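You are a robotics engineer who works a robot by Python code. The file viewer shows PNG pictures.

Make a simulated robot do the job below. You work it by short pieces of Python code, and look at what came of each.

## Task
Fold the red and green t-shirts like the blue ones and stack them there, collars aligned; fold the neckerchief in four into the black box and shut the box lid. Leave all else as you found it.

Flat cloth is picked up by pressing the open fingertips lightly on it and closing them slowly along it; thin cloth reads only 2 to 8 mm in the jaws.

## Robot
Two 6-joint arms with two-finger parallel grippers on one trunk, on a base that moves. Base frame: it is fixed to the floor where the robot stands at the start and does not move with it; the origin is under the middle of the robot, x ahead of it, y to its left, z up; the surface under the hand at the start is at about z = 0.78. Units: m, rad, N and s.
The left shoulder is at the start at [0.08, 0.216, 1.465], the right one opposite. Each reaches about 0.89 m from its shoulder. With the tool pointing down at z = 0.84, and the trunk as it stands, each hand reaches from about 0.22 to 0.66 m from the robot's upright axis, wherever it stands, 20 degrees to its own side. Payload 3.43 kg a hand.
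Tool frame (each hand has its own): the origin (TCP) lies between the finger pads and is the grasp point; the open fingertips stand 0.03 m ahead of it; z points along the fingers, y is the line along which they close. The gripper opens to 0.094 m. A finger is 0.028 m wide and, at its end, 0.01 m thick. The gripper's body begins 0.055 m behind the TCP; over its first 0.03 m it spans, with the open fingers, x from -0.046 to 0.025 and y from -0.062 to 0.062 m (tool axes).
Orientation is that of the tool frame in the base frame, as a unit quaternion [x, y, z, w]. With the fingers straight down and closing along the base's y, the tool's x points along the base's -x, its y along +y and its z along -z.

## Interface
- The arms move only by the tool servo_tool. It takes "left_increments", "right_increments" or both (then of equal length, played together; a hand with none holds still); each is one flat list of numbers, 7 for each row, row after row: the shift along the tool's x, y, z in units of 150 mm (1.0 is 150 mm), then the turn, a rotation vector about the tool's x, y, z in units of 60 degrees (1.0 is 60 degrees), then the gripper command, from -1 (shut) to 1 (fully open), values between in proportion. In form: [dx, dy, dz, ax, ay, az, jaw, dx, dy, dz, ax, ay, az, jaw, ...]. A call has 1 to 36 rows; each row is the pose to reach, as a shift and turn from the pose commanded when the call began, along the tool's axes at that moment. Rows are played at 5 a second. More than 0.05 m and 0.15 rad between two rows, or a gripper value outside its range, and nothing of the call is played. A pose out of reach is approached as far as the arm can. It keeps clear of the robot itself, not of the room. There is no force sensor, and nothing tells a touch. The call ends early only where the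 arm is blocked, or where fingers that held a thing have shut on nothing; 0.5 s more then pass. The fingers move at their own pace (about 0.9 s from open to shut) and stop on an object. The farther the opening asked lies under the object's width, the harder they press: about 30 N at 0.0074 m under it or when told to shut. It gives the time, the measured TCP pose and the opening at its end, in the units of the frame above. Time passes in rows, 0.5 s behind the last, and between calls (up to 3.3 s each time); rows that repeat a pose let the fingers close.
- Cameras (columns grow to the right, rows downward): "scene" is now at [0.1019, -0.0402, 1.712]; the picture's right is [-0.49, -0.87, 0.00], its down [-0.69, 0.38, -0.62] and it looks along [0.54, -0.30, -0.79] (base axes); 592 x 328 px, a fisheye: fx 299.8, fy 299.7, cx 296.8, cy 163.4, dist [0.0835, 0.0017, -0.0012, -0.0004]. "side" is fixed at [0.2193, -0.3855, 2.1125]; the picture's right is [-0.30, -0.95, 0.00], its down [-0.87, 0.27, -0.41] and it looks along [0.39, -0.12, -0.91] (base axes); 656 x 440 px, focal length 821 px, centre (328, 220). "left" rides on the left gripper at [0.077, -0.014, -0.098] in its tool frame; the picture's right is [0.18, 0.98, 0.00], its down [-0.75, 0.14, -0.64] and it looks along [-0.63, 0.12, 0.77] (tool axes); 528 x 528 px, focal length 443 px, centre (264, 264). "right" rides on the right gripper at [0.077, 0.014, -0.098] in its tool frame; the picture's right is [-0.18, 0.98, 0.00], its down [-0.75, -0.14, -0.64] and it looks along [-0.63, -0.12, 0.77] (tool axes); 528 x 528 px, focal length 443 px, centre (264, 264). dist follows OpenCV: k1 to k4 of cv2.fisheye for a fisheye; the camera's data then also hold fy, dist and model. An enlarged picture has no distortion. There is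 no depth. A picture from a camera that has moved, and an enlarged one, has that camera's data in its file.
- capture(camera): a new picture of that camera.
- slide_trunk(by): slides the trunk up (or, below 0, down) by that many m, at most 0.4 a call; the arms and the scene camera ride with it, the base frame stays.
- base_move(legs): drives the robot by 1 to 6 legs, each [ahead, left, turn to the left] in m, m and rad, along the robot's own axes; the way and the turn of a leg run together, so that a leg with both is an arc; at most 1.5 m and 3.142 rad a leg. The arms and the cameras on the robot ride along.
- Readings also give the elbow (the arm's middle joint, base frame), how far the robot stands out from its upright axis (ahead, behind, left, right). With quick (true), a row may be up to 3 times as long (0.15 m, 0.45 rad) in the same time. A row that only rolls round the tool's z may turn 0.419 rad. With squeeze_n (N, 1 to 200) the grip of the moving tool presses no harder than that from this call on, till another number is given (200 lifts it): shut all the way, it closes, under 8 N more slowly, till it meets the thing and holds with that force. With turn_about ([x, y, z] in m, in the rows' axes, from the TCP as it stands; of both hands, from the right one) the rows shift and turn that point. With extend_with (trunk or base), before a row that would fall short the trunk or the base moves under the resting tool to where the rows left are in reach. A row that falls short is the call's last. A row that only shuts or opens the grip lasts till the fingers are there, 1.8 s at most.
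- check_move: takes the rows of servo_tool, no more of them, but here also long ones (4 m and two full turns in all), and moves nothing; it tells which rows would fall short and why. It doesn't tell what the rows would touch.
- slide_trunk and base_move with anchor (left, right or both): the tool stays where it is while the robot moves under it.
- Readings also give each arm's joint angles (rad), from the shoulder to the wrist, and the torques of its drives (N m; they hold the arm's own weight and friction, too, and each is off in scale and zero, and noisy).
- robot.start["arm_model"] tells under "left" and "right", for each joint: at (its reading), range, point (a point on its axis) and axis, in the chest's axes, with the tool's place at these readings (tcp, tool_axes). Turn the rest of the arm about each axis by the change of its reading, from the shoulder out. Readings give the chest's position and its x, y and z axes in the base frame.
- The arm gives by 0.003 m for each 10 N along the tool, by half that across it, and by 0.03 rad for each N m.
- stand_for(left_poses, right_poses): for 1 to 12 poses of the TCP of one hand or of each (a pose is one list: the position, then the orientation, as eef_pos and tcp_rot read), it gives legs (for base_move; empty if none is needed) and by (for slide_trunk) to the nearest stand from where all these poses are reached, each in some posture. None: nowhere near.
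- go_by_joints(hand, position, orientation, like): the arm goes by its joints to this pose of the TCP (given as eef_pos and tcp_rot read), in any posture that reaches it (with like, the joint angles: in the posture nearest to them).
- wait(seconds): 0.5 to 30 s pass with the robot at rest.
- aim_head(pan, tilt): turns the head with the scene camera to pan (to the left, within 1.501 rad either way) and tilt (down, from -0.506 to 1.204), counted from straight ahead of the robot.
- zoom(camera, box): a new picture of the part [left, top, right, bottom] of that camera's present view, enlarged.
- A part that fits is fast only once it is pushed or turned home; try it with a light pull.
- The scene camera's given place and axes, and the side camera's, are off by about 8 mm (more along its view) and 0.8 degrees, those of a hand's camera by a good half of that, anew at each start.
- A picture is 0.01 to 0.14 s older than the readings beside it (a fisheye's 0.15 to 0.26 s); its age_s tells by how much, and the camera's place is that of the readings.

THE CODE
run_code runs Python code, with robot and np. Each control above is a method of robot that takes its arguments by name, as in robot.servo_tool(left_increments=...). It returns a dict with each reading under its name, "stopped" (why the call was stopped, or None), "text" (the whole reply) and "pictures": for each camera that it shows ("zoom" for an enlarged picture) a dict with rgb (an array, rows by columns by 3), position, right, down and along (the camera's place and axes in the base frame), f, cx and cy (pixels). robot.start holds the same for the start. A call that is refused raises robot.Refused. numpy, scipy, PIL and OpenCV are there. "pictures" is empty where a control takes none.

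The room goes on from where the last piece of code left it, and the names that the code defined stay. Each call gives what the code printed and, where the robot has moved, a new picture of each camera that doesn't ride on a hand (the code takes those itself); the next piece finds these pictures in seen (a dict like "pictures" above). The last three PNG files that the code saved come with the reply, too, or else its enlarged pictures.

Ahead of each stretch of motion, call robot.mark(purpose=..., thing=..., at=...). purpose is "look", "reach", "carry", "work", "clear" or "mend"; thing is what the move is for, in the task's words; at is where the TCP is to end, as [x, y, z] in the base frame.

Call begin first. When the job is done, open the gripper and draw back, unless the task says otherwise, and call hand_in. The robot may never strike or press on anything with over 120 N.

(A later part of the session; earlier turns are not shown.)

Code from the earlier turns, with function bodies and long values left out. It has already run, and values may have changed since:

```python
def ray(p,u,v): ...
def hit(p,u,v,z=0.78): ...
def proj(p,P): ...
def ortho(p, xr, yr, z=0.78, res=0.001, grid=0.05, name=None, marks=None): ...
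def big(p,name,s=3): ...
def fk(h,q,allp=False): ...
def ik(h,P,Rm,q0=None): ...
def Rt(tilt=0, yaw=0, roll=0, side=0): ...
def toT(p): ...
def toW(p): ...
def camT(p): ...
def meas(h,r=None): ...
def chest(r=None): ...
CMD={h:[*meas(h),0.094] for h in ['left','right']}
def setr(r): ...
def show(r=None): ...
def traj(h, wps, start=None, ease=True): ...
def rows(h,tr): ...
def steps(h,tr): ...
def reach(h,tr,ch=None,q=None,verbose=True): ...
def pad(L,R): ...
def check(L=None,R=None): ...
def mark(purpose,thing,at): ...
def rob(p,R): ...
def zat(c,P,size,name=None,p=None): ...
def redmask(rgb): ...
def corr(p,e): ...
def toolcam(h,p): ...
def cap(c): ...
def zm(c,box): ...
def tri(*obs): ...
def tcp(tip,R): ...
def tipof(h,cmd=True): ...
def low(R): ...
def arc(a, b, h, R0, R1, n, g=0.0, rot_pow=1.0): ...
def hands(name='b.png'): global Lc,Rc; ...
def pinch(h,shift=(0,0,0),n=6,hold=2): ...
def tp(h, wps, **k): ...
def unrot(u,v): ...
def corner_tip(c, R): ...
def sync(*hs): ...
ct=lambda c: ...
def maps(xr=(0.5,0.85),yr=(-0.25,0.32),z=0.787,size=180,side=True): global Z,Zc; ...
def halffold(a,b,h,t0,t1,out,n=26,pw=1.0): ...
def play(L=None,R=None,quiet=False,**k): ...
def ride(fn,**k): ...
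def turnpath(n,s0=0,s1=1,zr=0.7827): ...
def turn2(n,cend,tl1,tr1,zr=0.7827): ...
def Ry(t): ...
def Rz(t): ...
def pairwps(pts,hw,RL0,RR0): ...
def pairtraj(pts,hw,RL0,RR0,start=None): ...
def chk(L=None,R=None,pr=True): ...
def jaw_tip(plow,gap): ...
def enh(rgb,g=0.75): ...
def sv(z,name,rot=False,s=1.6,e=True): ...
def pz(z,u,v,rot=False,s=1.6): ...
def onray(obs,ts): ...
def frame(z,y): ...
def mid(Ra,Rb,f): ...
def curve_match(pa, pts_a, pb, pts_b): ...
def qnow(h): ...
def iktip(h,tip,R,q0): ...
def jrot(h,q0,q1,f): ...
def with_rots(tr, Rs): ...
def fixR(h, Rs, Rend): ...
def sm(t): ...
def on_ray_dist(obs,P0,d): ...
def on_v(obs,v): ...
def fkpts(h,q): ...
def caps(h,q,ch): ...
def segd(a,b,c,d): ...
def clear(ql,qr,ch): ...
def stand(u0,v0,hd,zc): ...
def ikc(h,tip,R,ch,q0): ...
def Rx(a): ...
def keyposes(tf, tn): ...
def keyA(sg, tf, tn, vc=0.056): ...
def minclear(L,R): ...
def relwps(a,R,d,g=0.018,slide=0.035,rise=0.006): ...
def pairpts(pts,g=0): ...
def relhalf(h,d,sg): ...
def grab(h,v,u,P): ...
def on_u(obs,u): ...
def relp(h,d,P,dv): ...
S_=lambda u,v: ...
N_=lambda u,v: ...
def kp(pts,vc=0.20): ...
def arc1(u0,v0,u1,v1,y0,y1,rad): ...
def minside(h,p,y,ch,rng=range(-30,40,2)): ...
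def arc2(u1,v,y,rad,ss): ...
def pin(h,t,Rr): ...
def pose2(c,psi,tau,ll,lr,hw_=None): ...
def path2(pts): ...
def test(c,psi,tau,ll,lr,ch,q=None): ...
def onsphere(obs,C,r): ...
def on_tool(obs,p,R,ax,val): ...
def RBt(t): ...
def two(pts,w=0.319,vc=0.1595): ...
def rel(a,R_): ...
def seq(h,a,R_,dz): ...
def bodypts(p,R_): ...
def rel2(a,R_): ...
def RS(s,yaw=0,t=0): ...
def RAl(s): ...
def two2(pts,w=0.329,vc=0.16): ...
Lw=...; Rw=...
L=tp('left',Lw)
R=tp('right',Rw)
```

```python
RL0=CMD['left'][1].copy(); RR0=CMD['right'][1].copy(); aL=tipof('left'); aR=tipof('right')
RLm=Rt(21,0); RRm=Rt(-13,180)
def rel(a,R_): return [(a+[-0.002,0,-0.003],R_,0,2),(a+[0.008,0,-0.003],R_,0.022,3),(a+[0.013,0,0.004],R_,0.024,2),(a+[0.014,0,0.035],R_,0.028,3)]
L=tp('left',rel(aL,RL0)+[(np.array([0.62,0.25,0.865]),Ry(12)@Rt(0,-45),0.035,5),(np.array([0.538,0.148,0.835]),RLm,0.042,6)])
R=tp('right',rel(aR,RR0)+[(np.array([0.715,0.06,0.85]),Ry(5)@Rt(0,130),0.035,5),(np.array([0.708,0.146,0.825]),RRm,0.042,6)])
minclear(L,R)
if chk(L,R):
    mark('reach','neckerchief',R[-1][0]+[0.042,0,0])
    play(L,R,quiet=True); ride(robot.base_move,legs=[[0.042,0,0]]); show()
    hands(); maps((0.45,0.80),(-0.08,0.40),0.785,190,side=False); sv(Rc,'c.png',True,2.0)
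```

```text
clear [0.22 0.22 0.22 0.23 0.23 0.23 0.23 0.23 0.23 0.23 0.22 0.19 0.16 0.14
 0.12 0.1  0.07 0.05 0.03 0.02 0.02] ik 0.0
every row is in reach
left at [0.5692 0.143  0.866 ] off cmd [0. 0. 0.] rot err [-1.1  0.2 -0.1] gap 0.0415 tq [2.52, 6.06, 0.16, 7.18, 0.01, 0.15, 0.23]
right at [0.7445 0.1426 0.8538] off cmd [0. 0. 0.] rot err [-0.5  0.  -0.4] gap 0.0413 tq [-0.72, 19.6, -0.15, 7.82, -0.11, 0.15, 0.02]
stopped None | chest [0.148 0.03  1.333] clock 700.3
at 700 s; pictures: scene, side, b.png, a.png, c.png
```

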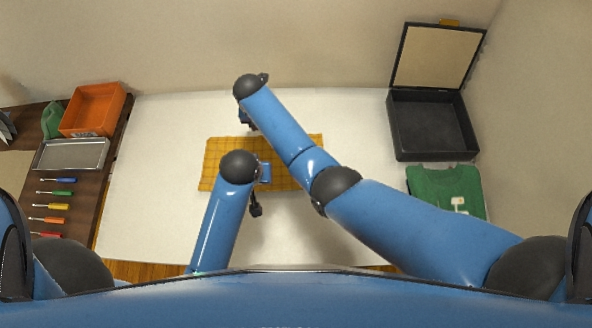

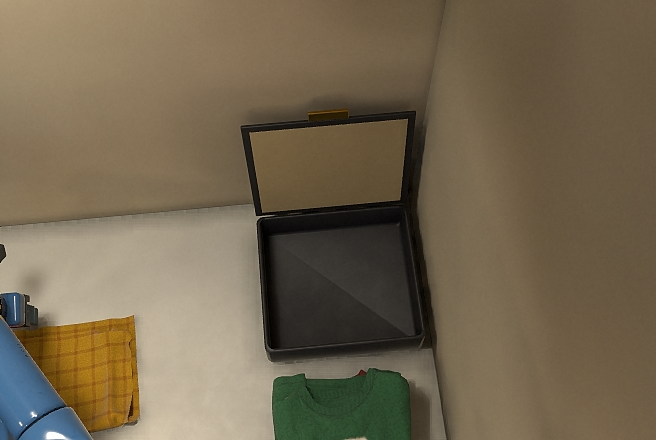

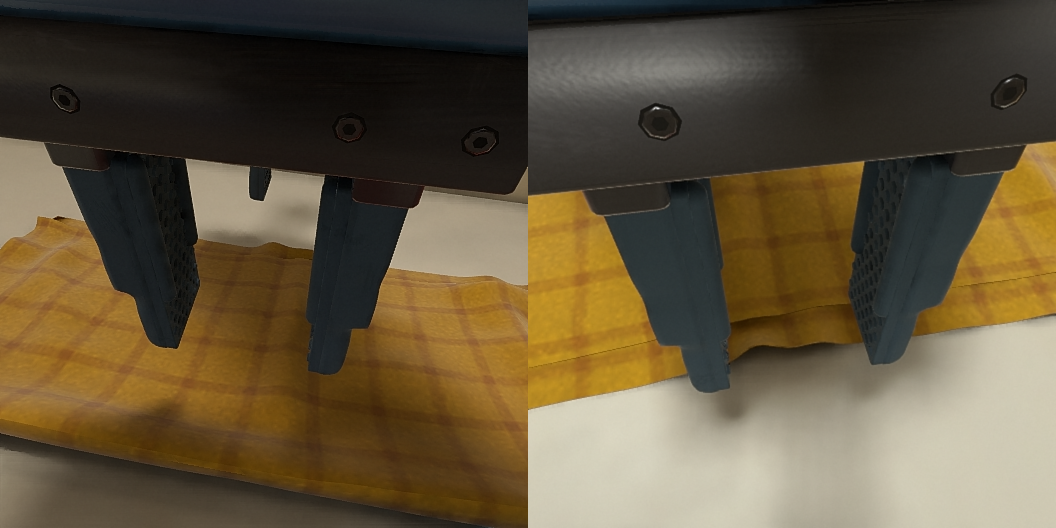

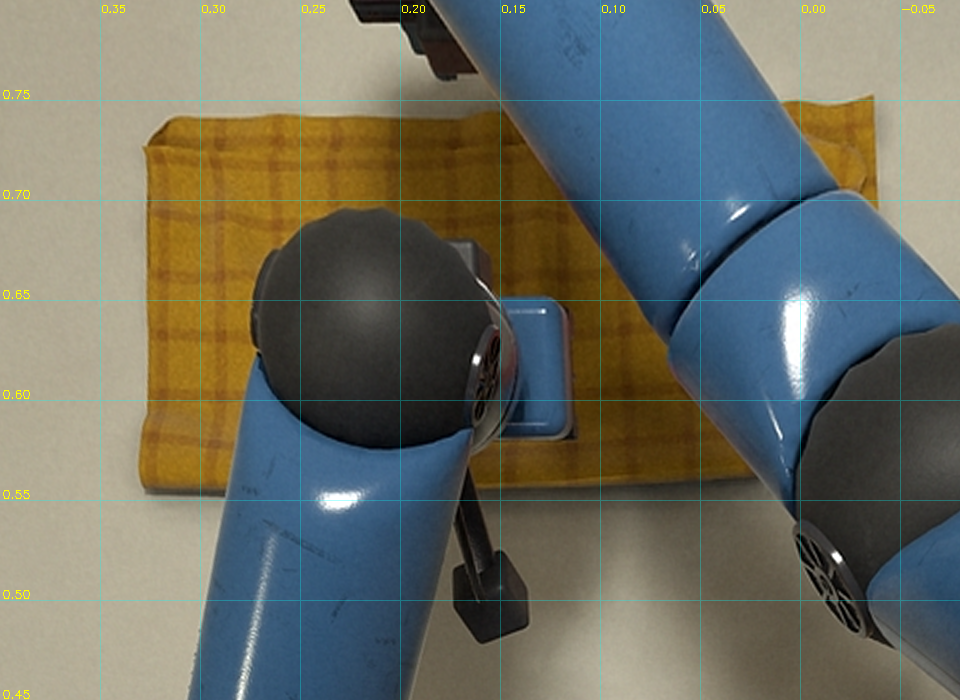

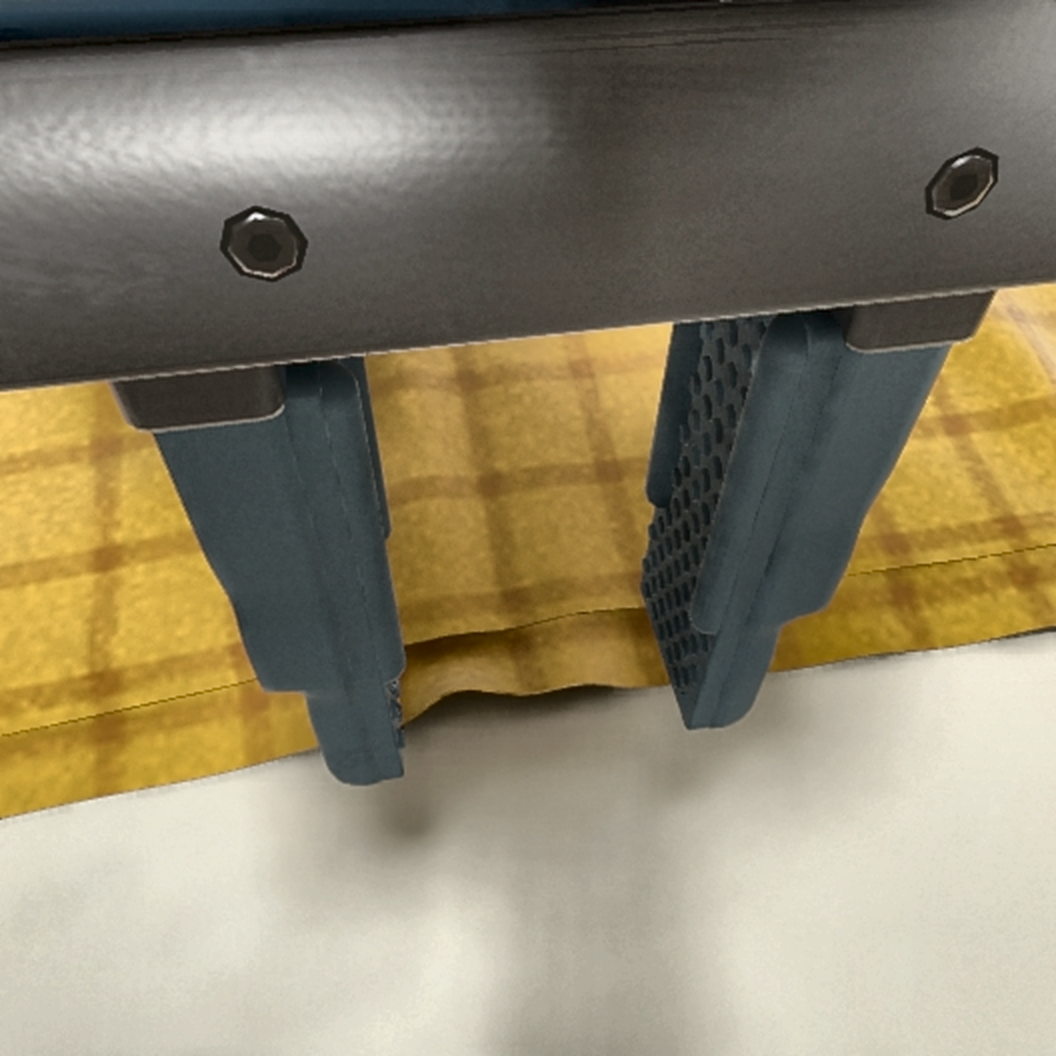

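```python
for a_,b_,zz in [(20,732,0.7845),(240,682,0.7845),(420,643,0.79),(520,627,0.79),(630,607,0.79),(860,574,0.7845),(1040,547,0.7845)]: print('top',hit(*pz(Rc,a_,b_,True,2),zz).round(4))
for a_,b_,zz in [(20,814,0.7825),(280,756,0.7825),(460,690,0.79),(520,696,0.787),(630,686,0.787),(800,668,0.7825),(1000,637,0.7825)]: print('bottom',hit(*pz(Rc,a_,b_,True,2),zz).round(4))
for a_,b_,zz in [(108,755,0.7825),(252,720,0.7825),(528,665,0.787),(910,600,0.7825),(1025,580,0.7825)]: print('stripe b',hit(*pz(Rc,a_,b_,True,2),zz).round(4))
for a_,b_ in [(5,433),(130,460),(250,484),(400,510)]: print('crease',hit(*pz(Lc,a_,b_,True,1),0.786).round(4))
Zc=zm('side',[0,290,150,440])
for a_,b_ in [(625,120),(640,350),(650,560)]: print('side right edge',hit(*pz(Zc,a_,b_),0.783).round(4))
sv(Zc,'c.png')
# vertical carry with a higher trunk
for zc_ in (1.45,1.50):
  ch=stand(0.148,0.03,0,zc_); q=(qnow('left'),qnow('right')); hw=0.083; print(zc_)
  for c,psi,tau,ll,lr in [([0.666,0.145,0.85+zc_-1.333],90,0,21,13),([0.68,0.10,1.03],65,0,21,14),([0.71,0.0,1.045],35,0,20,17),([0.74,-0.10,1.05],10,2,20,20),([0.745,-0.175,1.05],0,3,20,22)]:
    q=test(c,psi,tau,ll,lr,ch,q)
```

```text
top [0.7323 0.0431 0.7845]
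top [0.7294 0.0858 0.7845]
top [0.7294 0.1231 0.79  ]
top [0.7294 0.1438 0.79  ]
top [0.729  0.1674 0.79  ]
top [0.7279 0.2213 0.7845]
top [0.7285 0.2649 0.7845]
bottom [0.7478 0.0433 0.7825]
bottom [0.7454 0.0925 0.7825]
bottom [0.7405 0.1296 0.79  ]
bottom [0.7429 0.1414 0.787 ]
bottom [0.7447 0.164  0.787 ]
bottom [0.7459 0.2017 0.7825]
bottom [0.7468 0.2477 0.7825]
stripe b [0.7393 0.0593 0.7825]
stripe b [0.7371 0.0874 0.7825]
stripe b [0.7368 0.1442 0.787 ]
stripe b [0.7351 0.2313 0.7825]
stripe b [0.7349 0.2593 0.7825]
crease [0.5568 0.2292 0.786 ]
crease [0.5567 0.1793 0.786 ]
crease [0.5573 0.1344 0.786 ]
crease [0.5596 0.0813 0.786 ]
side right edge [ 0.7514 -0.0355  0.783 ]
side right edge [ 0.6661 -0.0412  0.783 ]
side right edge [ 0.5919 -0.0449  0.783 ]
1.45
[0.666 0.145 0.967] 90 0 | [-0.36 -0.14  0.    2.15 -0.13 -1.66  0.32] 0.0 | [-0.61  0.67  0.    1.04 -0.13 -1.52 -2.53] 0.0 clear 0.011
[0.68 0.1  1.03] 65 0 | [-0.24 -0.01  0.    2.23  0.07 -1.86 -0.16] 0.0 | [-0.52  0.62  0.    1.33 -0.2  -1.8  -2.24] 0.0 clear 0.044
[0.71  0.    1.045] 35 0 | [-0.28  0.25  0.    1.95  0.23 -1.92 -0.57] 0.0 | [-0.34  0.55  0.    1.49 -0.31 -1.94 -1.97] 0.0 clear 0.055
[ 0.74 -0.1   1.05] 10 2 | [-0.37  0.52  0.    1.53  0.29 -1.83 -0.92] 0.0 | [-0.16  0.52  0.    1.53 -0.39 -1.99 -1.75] 0.0 clear 0.052
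[ 0.745 -0.175  1.05 ] 0 3 | [-0.47  0.68  0.    1.25  0.29 -1.72 -1.04] 0.0 | [-0.03  0.51  0.    1.55 -0.42 -1.98 -1.72] 0.0 clear 0.044
1.5
[0.666 0.145 1.017] 90 0 | [-0.36 -0.14  0.    2.15 -0.13 -1.66  0.32] 0.0 | [-0.61  0.67  0.    1.04 -0.13 -1.52 -2.53] 0.0 clear 0.011
[0.68 0.1  1.03] 65 0 | [-0.24 -0.07  0.    2.12  0.07 -1.69 -0.17] 0.0 | [-0.52  0.59  0.    1.22 -0.2  -1.66 -2.22] 0.0 clear 0.048
[0.71  0.    1.045] 35 0 | [-0.28  0.19  0.    1.86  0.22 -1.77 -0.6 ] 0.0 | [-0.34  0.51  0.    1.4  -0.29 -1.81 -1.92] 0.0 clear 0.057
[ 0.74 -0.1   1.05] 10 2 | [-0.37  0.48  0.    1.44  0.29 -1.7  -0.96] 0.0 | [-0.16  0.48  0.    1.44 -0.37 -1.86 -1.69] 0.0 clear 0.052
[ 0.745 -0.175  1.05 ] 0 3 | [-0.47  0.65  0.    1.14  0.29 -1.59 -1.07] 0.0 | [-0.03  0.46  0.    1.46 -0.4  -1.86 -1.66] 0.0 clear 0.044
at 700 s; pictures: c.png
```

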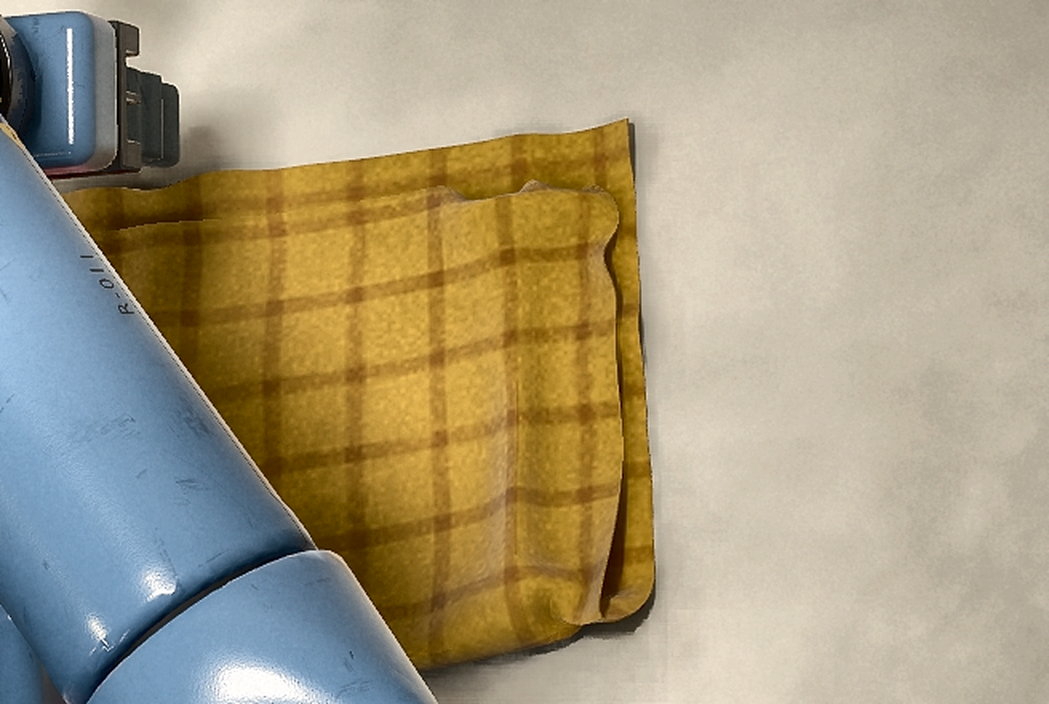

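```python
sync()
aL=corner_tip([0.570,0.143,0.779],RLm); aR=corner_tip([0.7335,0.1448,0.7775],RRm); print(aL,aR)
mark('work','neckerchief',tcp(aR+[0,0,0.06],RRm))
def seq(h,a,R_,dz): return tp(h,[(a+[0,0,0.014],R_,0.048,4),(a,R_,0.048,3),(a,R_,0.048,1),(a,R_,0.0,9),(a,R_,0,2),(a+[0,0,dz],R_,0,6)])
L=seq('left',aL,RLm,0.058); R=seq('right',aR,RRm,0.06)
minclear(L,R)
if chk(L,R):
    play(L,R); hands(); sv(Rc,'c.png',True,2.0); sv(Lc,'a.png',True,2.0)
```

```text
[0.58213655 0.143      0.78365878] [0.74616681 0.1448     0.78042436]
clear [0.01 0.01 0.01 0.01 0.02 0.02 0.02 0.02 0.02 0.02 0.02 0.02 0.02 0.02
 0.02 0.02 0.02 0.02 0.02 0.02 0.01 0.01 0.01 0.01 0.01] ik 0.0
every row is in reach
left at [0.5712 0.144  0.8689] off cmd [-0.2  1.  -0.8] rot err [-1.2  0.  -0.1] gap 0.002 tq [2.48, 5.75, -0.12, 7.47, -0.08, 0.13, 0.17]
right at [0.7391 0.1457 0.8694] off cmd [-0.3  0.9 -0.3] rot err [-0.5  0.2 -0.3] gap 0.0022 tq [0.08, 18.76, -0.12, 8.11, -0.11, 0.36, -0.04]
stopped None | chest [0.147 0.03  1.333] clock 713.6
at 714 s; pictures: scene, side, b.png, c.png, a.png
```

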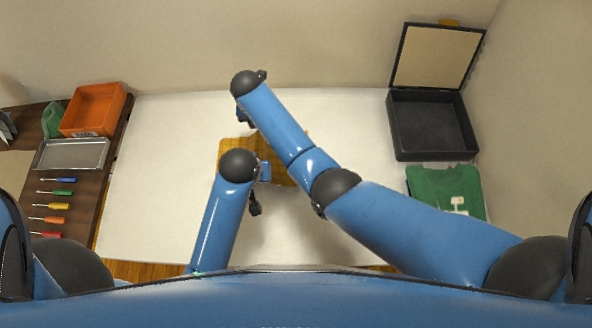

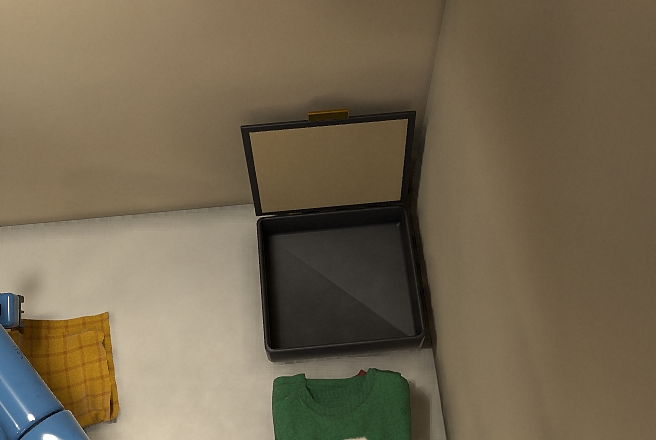

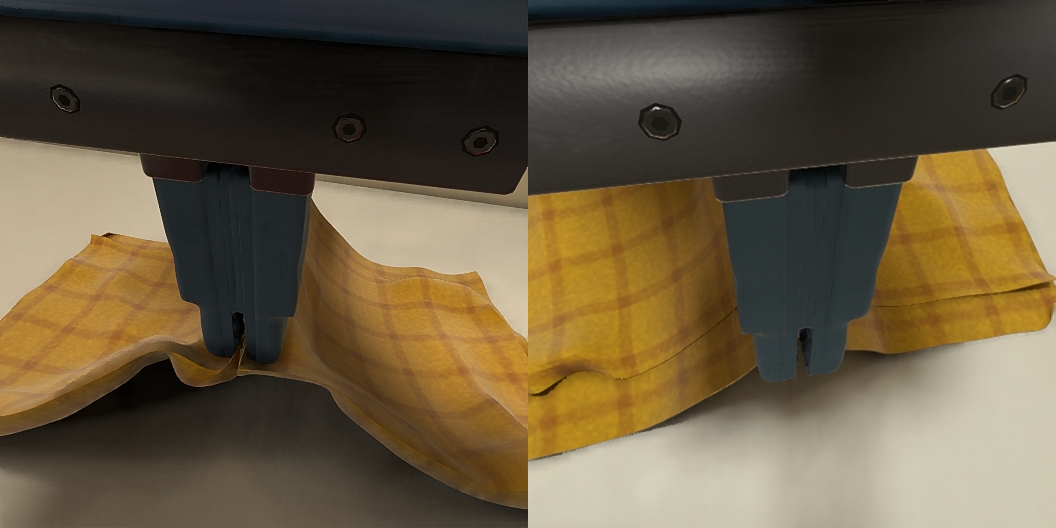

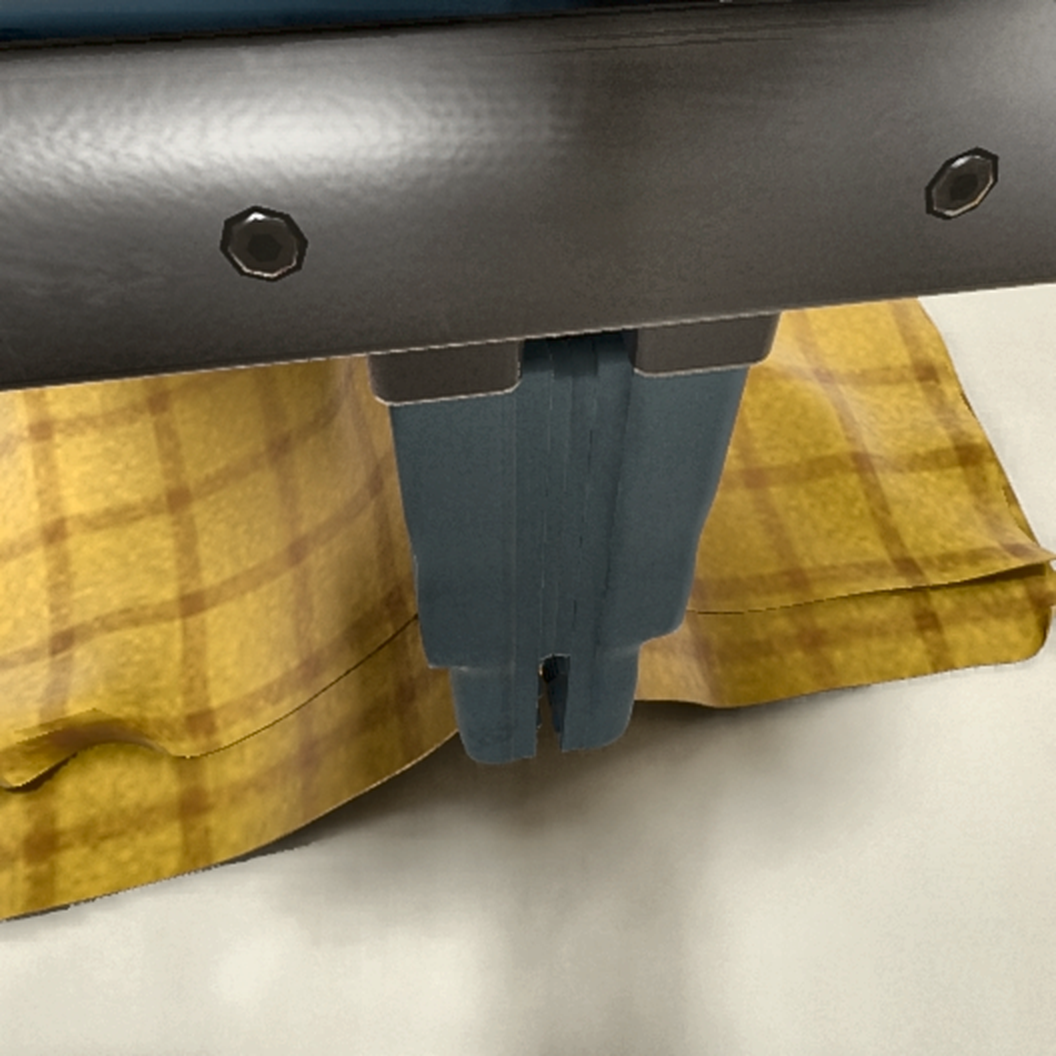

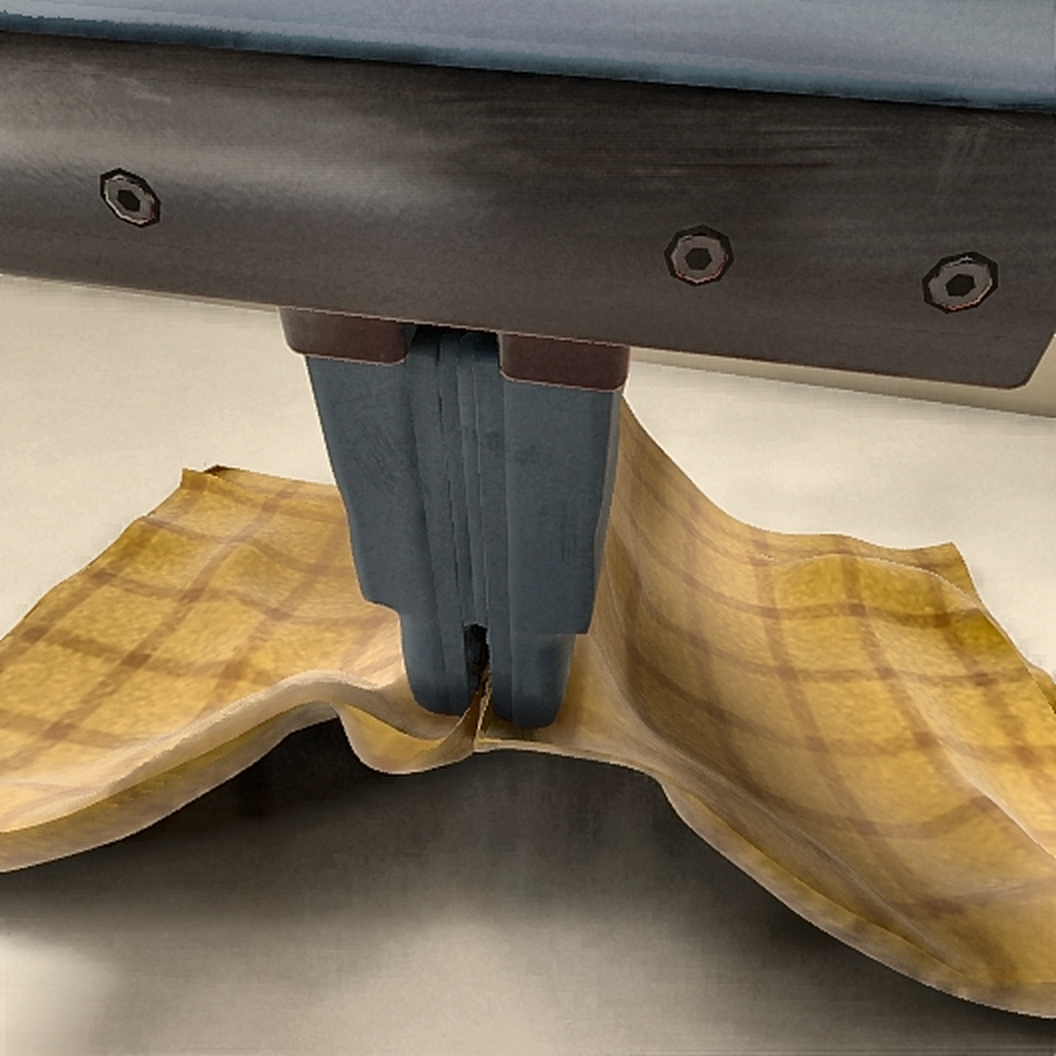

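```python
hw=np.linalg.norm((aR-aL)[:2])/2-0.0005; print(hw)
mark('carry','neckerchief',tcp([0.745,-0.257,1.05],Rt(-22,90)))
ride(robot.slide_trunk,by=0.16); show()
pts=[([0.68,0.10,1.03],65,0,21,14,5),([0.71,0.0,1.045],35,0,20,17,5),([0.74,-0.10,1.05],10,0,20,20,5),([0.745,-0.175,1.05],0,0,20,22,4)]
L,R=path2(pts); minclear(L,R)
if chk(L,R):
    play(L,R); hands()
    z=zat('scene',[0.745,-0.17,0.96],110); sv(z,'a.png'); zd=zat('side',[0.745,-0.17,0.93],240); sv(zd,'c.png')
```

```text
0.08152007061330853
left at [0.5712 0.1444 1.0284] off cmd [0. 0. 0.] rot err [-1.2  0.  -0.1] gap 0.002 tq [2.68, 6.01, -0.22, 7.8, 0.03, 0.04, 0.16]
right at [0.7396 0.1458 1.0286] off cmd [0. 0. 0.] rot err [-0.4  0.1 -0.3] gap 0.0022 tq [-0.49, 19.61, -0.11, 8.15, -0.1, 0.2, -0.02]
stopped None | chest [0.147 0.031 1.493] clock 716.2
clear [0.01 0.02 0.03 0.04 0.05 0.05 0.05 0.05 0.05 0.05 0.06 0.05 0.05 0.05
 0.05 0.05 0.04 0.04 0.04] ik 0.0
every row is in reach
left at [ 0.7457 -0.0828  1.0825] off cmd [0.7 0.4 4.3] rot err [-1.1  0.5  0.1] gap 0.002 tq [3.25, 21.07, -0.15, 7.61, 0.46, -0.01, 0.25]
right at [ 0.7419 -0.245   1.0822] off cmd [-3.1  0.3  4.4] rot err [-0.6  0.  -0.5] gap 0.0025 tq [-0.69, 16.34, -0.19, 7.22, -0.56, -0.02, 0.03]
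stopped None | chest [0.148 0.03  1.493] clock 720.7
at 721 s; pictures: scene, side, b.png, a.png, c.png
```

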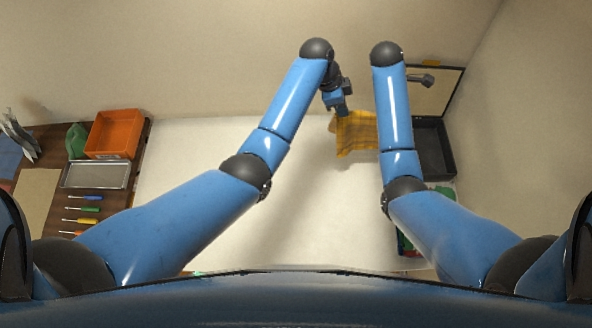

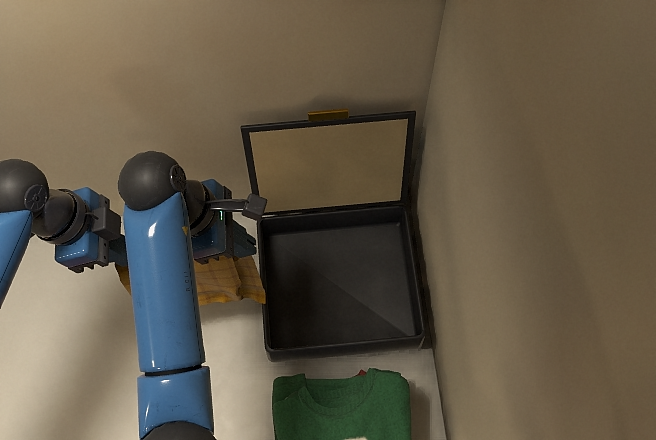

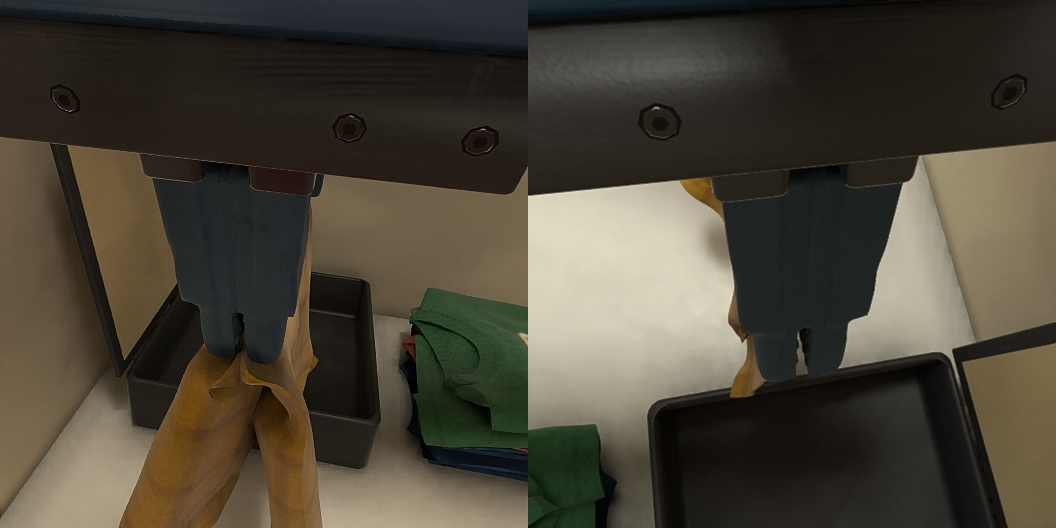

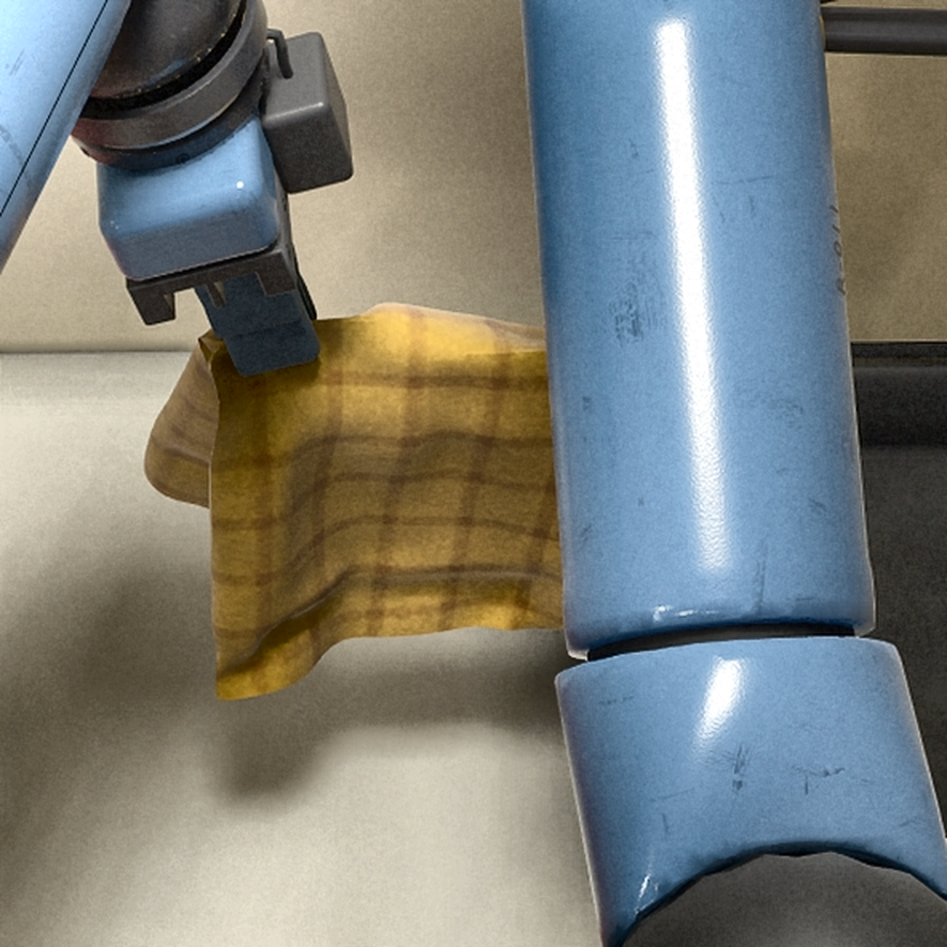

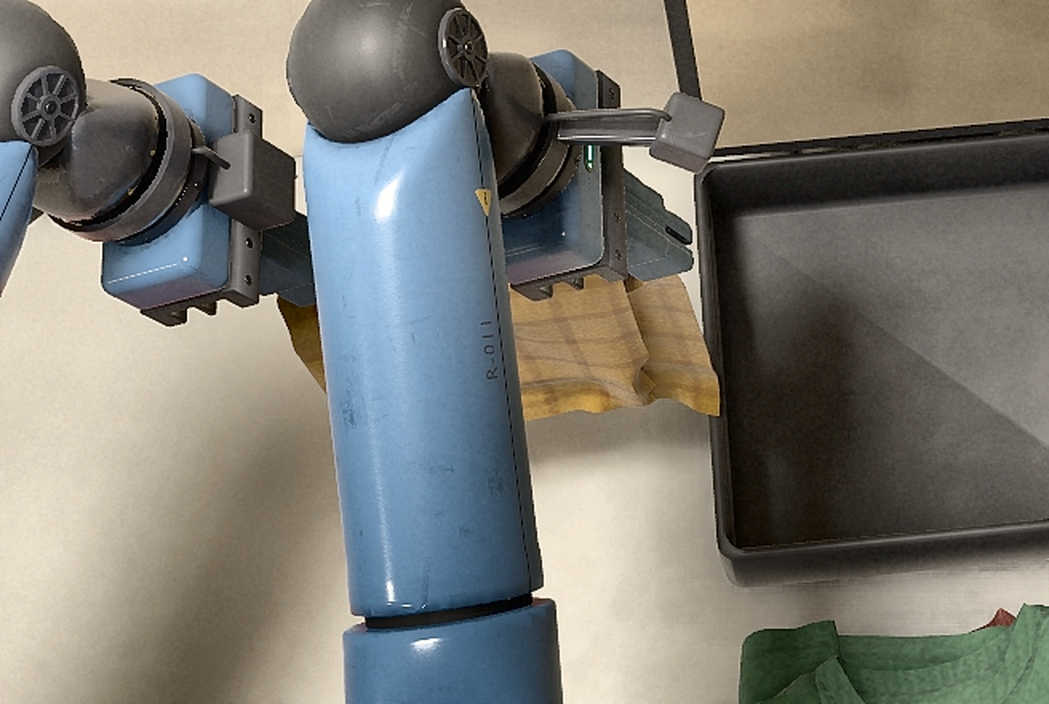

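```python
show()
print(CMD, hw, chest())
s=cap('scene'); d=cap('side')
from PIL import Image
Image.fromarray(s['rgb']).resize((1184,656)).save('a.png')
Image.fromarray(d['rgb']).resize((1312,880)).save('c.png')
hands()
```

```text
left at [ 0.7457 -0.0828  1.0825] off cmd [0.7 0.4 4.3] rot err [-1.1  0.5  0.1] gap 0.002 tq [3.25, 21.07, -0.15, 7.61, 0.46, -0.01, 0.25]
right at [ 0.7419 -0.245   1.0822] off cmd [-3.1  0.3  4.4] rot err [-0.6  0.  -0.5] gap 0.0025 tq [-0.69, 16.34, -0.19, 7.22, -0.56, -0.02, 0.03]
stopped None | chest [0.148 0.03  1.493] clock 720.7
{'left': [array([ 0.7450006 , -0.08321764,  1.07819159]), array([[-8.60357593e-06,  1.00004679e+00, -1.99397216e-05],
       [ 9.39752564e-01, -1.26493037e-06, -3.42076196e-01],
       [-3.41995761e-01,  2.16798055e-05, -9.39719691e-01]]), 0.0], 'right': [array([ 0.74500111, -0.24528043,  1.07781938]), array([[-5.02318344e-05, -1.00006589e+00, -3.68597846e-05],
       [-9.27314576e-01, -6.03820642e-05, -3.74654775e-01],
       [ 3.74663305e-01, -1.53586208e-05, -9.27312753e-01]]), 0.0]} 0.08152007061330853 (array([0.14761601, 0.03033567, 1.4928    ]), array([[ 9.99984526e-01,  1.18203806e-03,  4.11997383e-04],
       [-1.18203806e-03,  9.99984526e-01, -1.60672452e-05],
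       [-4.00000000e-04,  0.00000000e+00,  1.00000000e+00]]))
at 721 s; pictures: a.png, c.png, b.png
```

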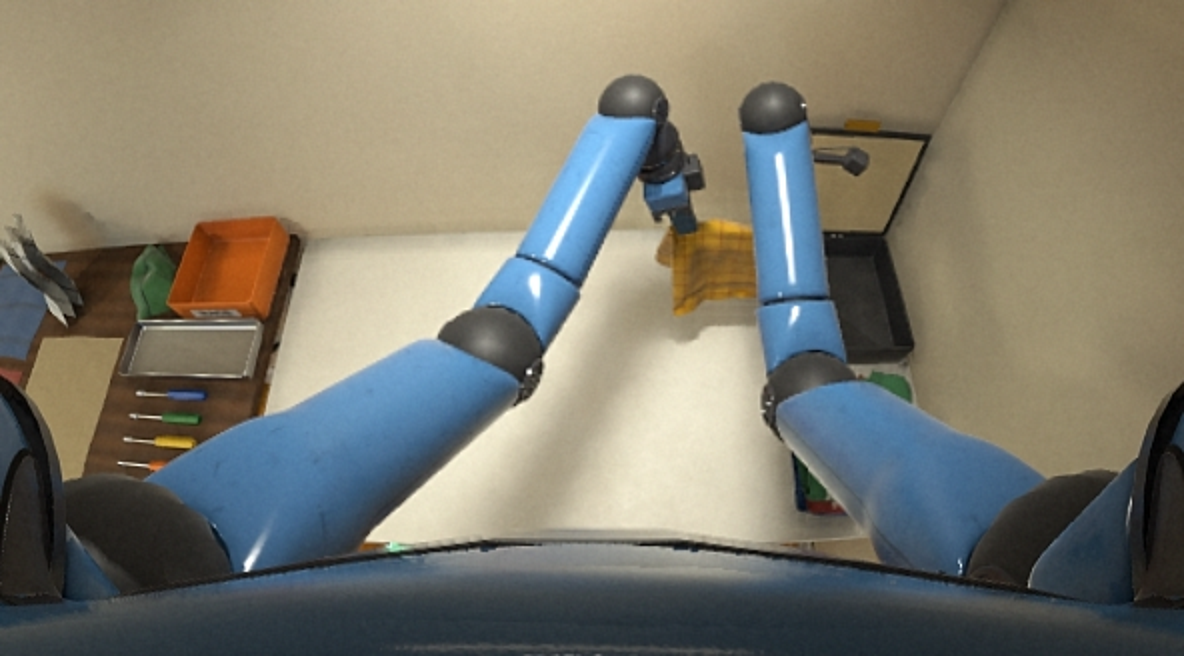

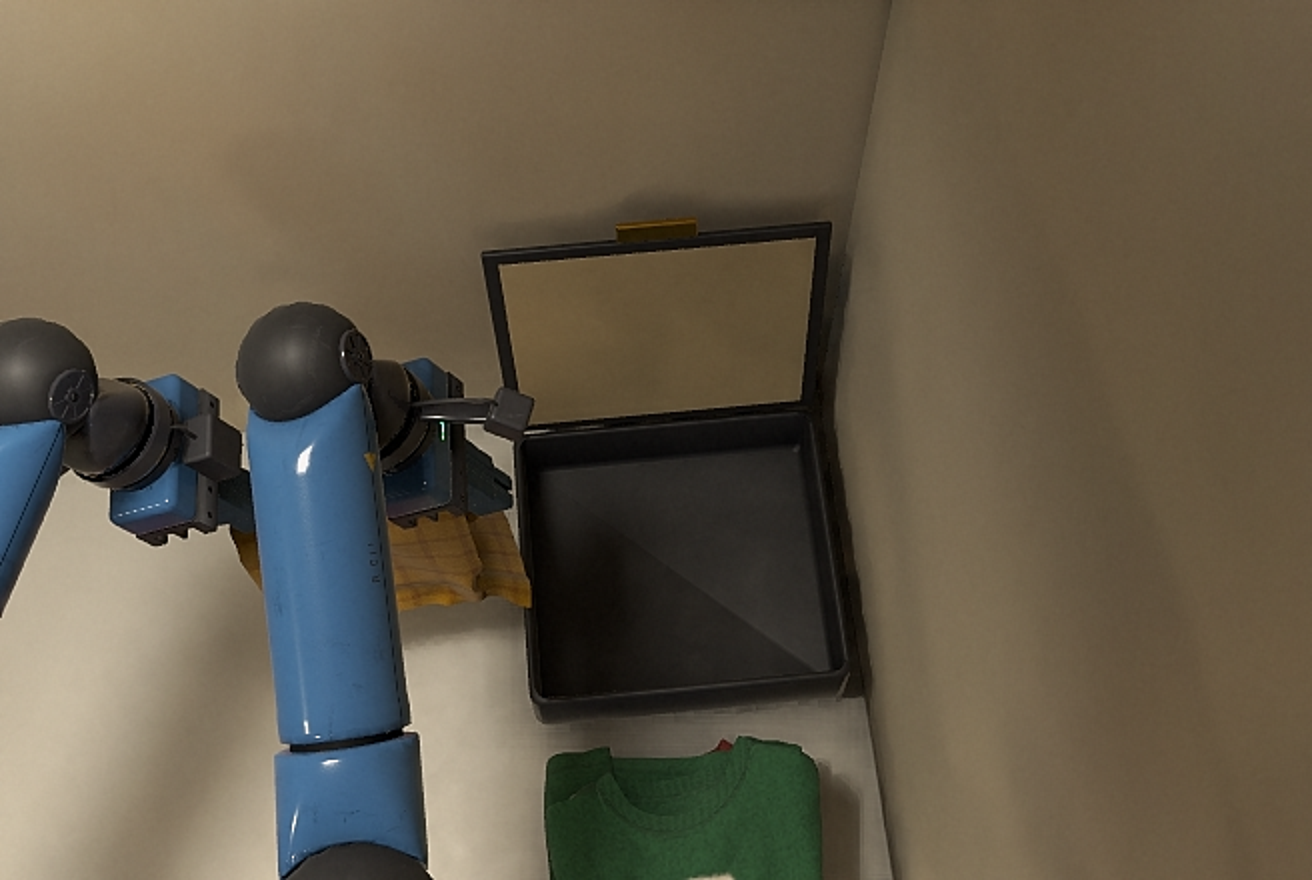

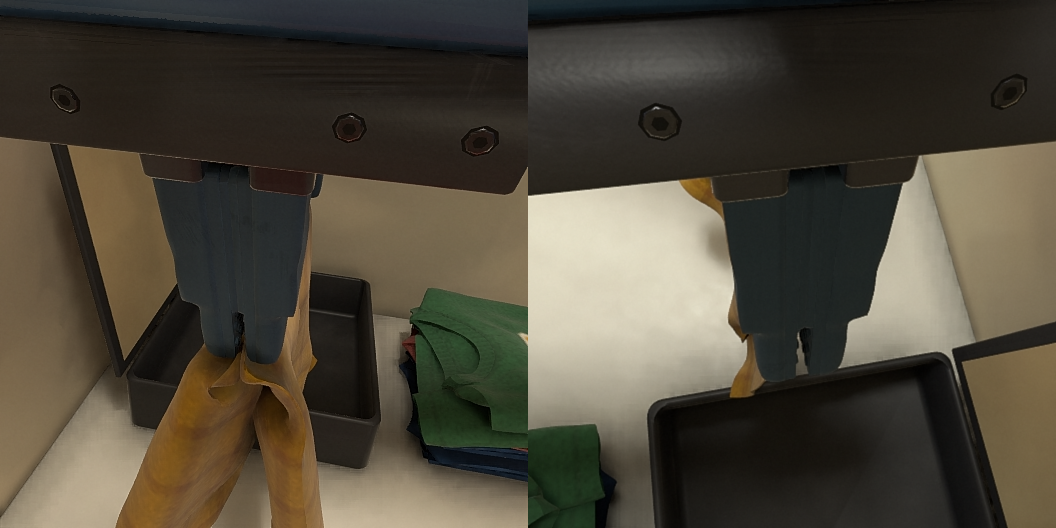

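```python
import inspect
z=zat('scene',[0.75,-0.15,0.96],70); sv(z,'a.png')
zd=zat('side',[0.75,-0.17,0.96],200); sv(zd,'c.png')
print(Lc['position'],Lc['along'],Rc['position'],Rc['along'])
```

```text
[0.72540185 0.02856476 1.14807715] [ 0.11385182 -0.8665564  -0.48583532] [ 0.72656812 -0.2756791   1.19613559] [ 0.1234165   0.28944242 -0.94922496]
at 721 s; pictures: a.png, c.png
```

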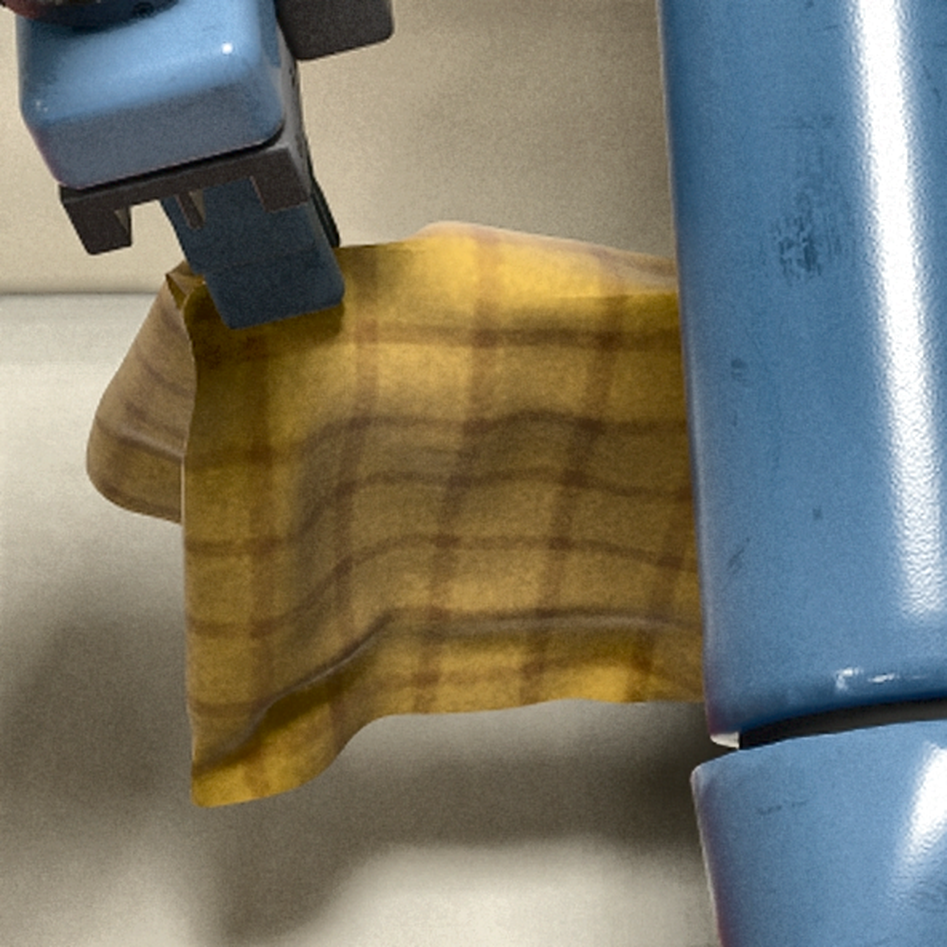

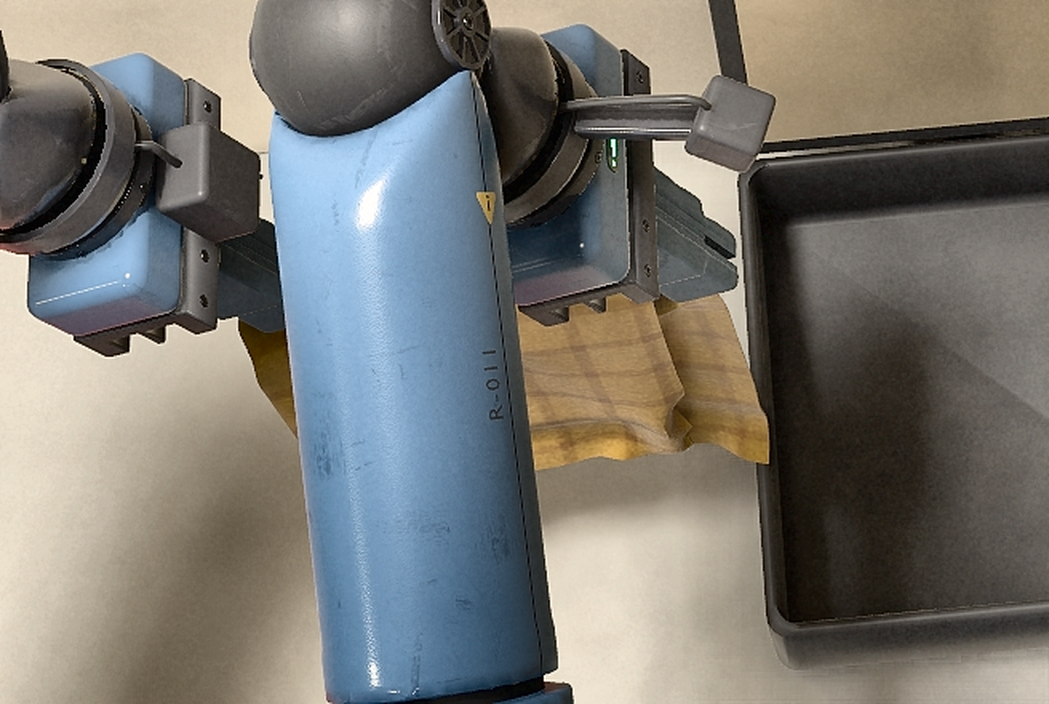

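```python
tl=tipof('left'); tr=tipof('right'); print(tl,tr)
O=tri(pz(z,190,285),pz(Lc,243,368,True,1)); print('O',O)
C=np.array([0.746,-0.078,1.058])
for nm,(a,b) in dict(far1=(88,465),far2=(105,500),far3=(180,522),near1=(195,805),near2=(300,785),near3=(380,715),farmid=(125,365)).items():
    print(nm,[onsphere(pz(z,a,b),C,r) for r in (0.172,0.18)])
# lines of the tubes from the left hand camera
for nm,(a,b) in dict(farL=(115,527),farR=(222,527),nearL=(273,527),nearR=(318,527)).items():
    print(nm,[onsphere(pz(Lc,a,b,True,1),C,r) for r in (0.06,0.08,0.10)])
print('right cam', onsphere(pz(Rc,680-528,183,True,1),C,0.178), onsphere(pz(Rc,718-528,213,True,1),C,0.178))
print(tri(pz(z,88,465),pz(Rc,680-528,183,True,1)))
print('near inner corner',tri(pz(zd,769,463),pz(Rc,731-528,397,True,1)))
```

```text
[ 0.745      -0.09347993  1.05      ] [ 0.745      -0.25652007  1.05      ]
O (array([ 0.7419, -0.069 ,  1.0577]), [0.1, 0.1])
far1 [[array([ 0.62 , -0.031,  1.165]), array([ 0.8  , -0.061,  0.896])], [array([ 0.615, -0.03 ,  1.172]), array([ 0.805, -0.062,  0.889])]]
far2 [[array([ 0.615, -0.034,  1.161]), array([ 0.79 , -0.066,  0.892])], [array([ 0.61 , -0.033,  1.168]), array([ 0.795, -0.067,  0.885])]]
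far3 [[array([ 0.611, -0.048,  1.16 ]), array([ 0.784, -0.087,  0.891])], [array([ 0.606, -0.047,  1.167]), array([ 0.789, -0.088,  0.883])]]
near1 [[array([ 0.581, -0.056,  1.101]), array([ 0.691, -0.085,  0.895])], [array([ 0.576, -0.055,  1.111]), array([ 0.697, -0.086,  0.885])]]
near2 [[array([ 0.581, -0.076,  1.108]), array([ 0.696, -0.113,  0.897])], [array([ 0.576, -0.074,  1.118]), array([ 0.701, -0.115,  0.888])]]
near3 [[array([ 0.588, -0.09 ,  1.125]), array([ 0.717, -0.136,  0.899])], [array([ 0.583, -0.088,  1.134]), array([ 0.722, -0.138,  0.89 ])]]
farmid [[array([ 0.632, -0.037,  1.18 ]), array([ 0.827, -0.072,  0.906])], [array([ 0.628, -0.036,  1.187]), array([ 0.831, -0.073,  0.9  ])]]
farL [[array([ 0.758, -0.019,  1.056]), array([ 0.77 , -0.037,  1.021])], [array([ 0.747, -0.003,  1.086]), array([ 0.78 , -0.053,  0.99 ])], [array([0.739, 0.008, 1.108]), array([ 0.788, -0.064,  0.968])]]
farR [[array([ 0.735, -0.019,  1.064]), array([ 0.743, -0.053,  1.003])], [array([ 0.732, -0.005,  1.088]), array([ 0.746, -0.067,  0.979])], [array([0.73 , 0.006, 1.109]), array([ 0.748, -0.079,  0.958])]]
nearL [[array([ 0.726, -0.022,  1.063]), array([ 0.726, -0.055,  1.006])], [array([ 0.726, -0.007,  1.088]), array([ 0.727, -0.07 ,  0.981])], [array([0.726, 0.006, 1.109]), array([ 0.727, -0.082,  0.96 ])]]
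nearR [[array([ 0.717, -0.025,  1.06 ]), array([ 0.713, -0.053,  1.015])], [array([ 0.72 , -0.008,  1.088]), array([ 0.71 , -0.07 ,  0.987])], [array([0.722, 0.005, 1.109]), array([ 0.708, -0.083,  0.966])]]
right cam [array([ 0.719, -0.239,  1.13 ]), array([ 0.694, -0.106,  0.89 ])] [array([ 0.725, -0.242,  1.123]), array([ 0.719, -0.135,  0.892])]
(array([ 0.7279, -0.0897,  0.9414]), [49.7, 49.7])
near inner corner (array([ 0.711 , -0.2666,  0.9012]), [0.4, 0.4])
at 721 s; pictures: none, as the robot has not moved
```

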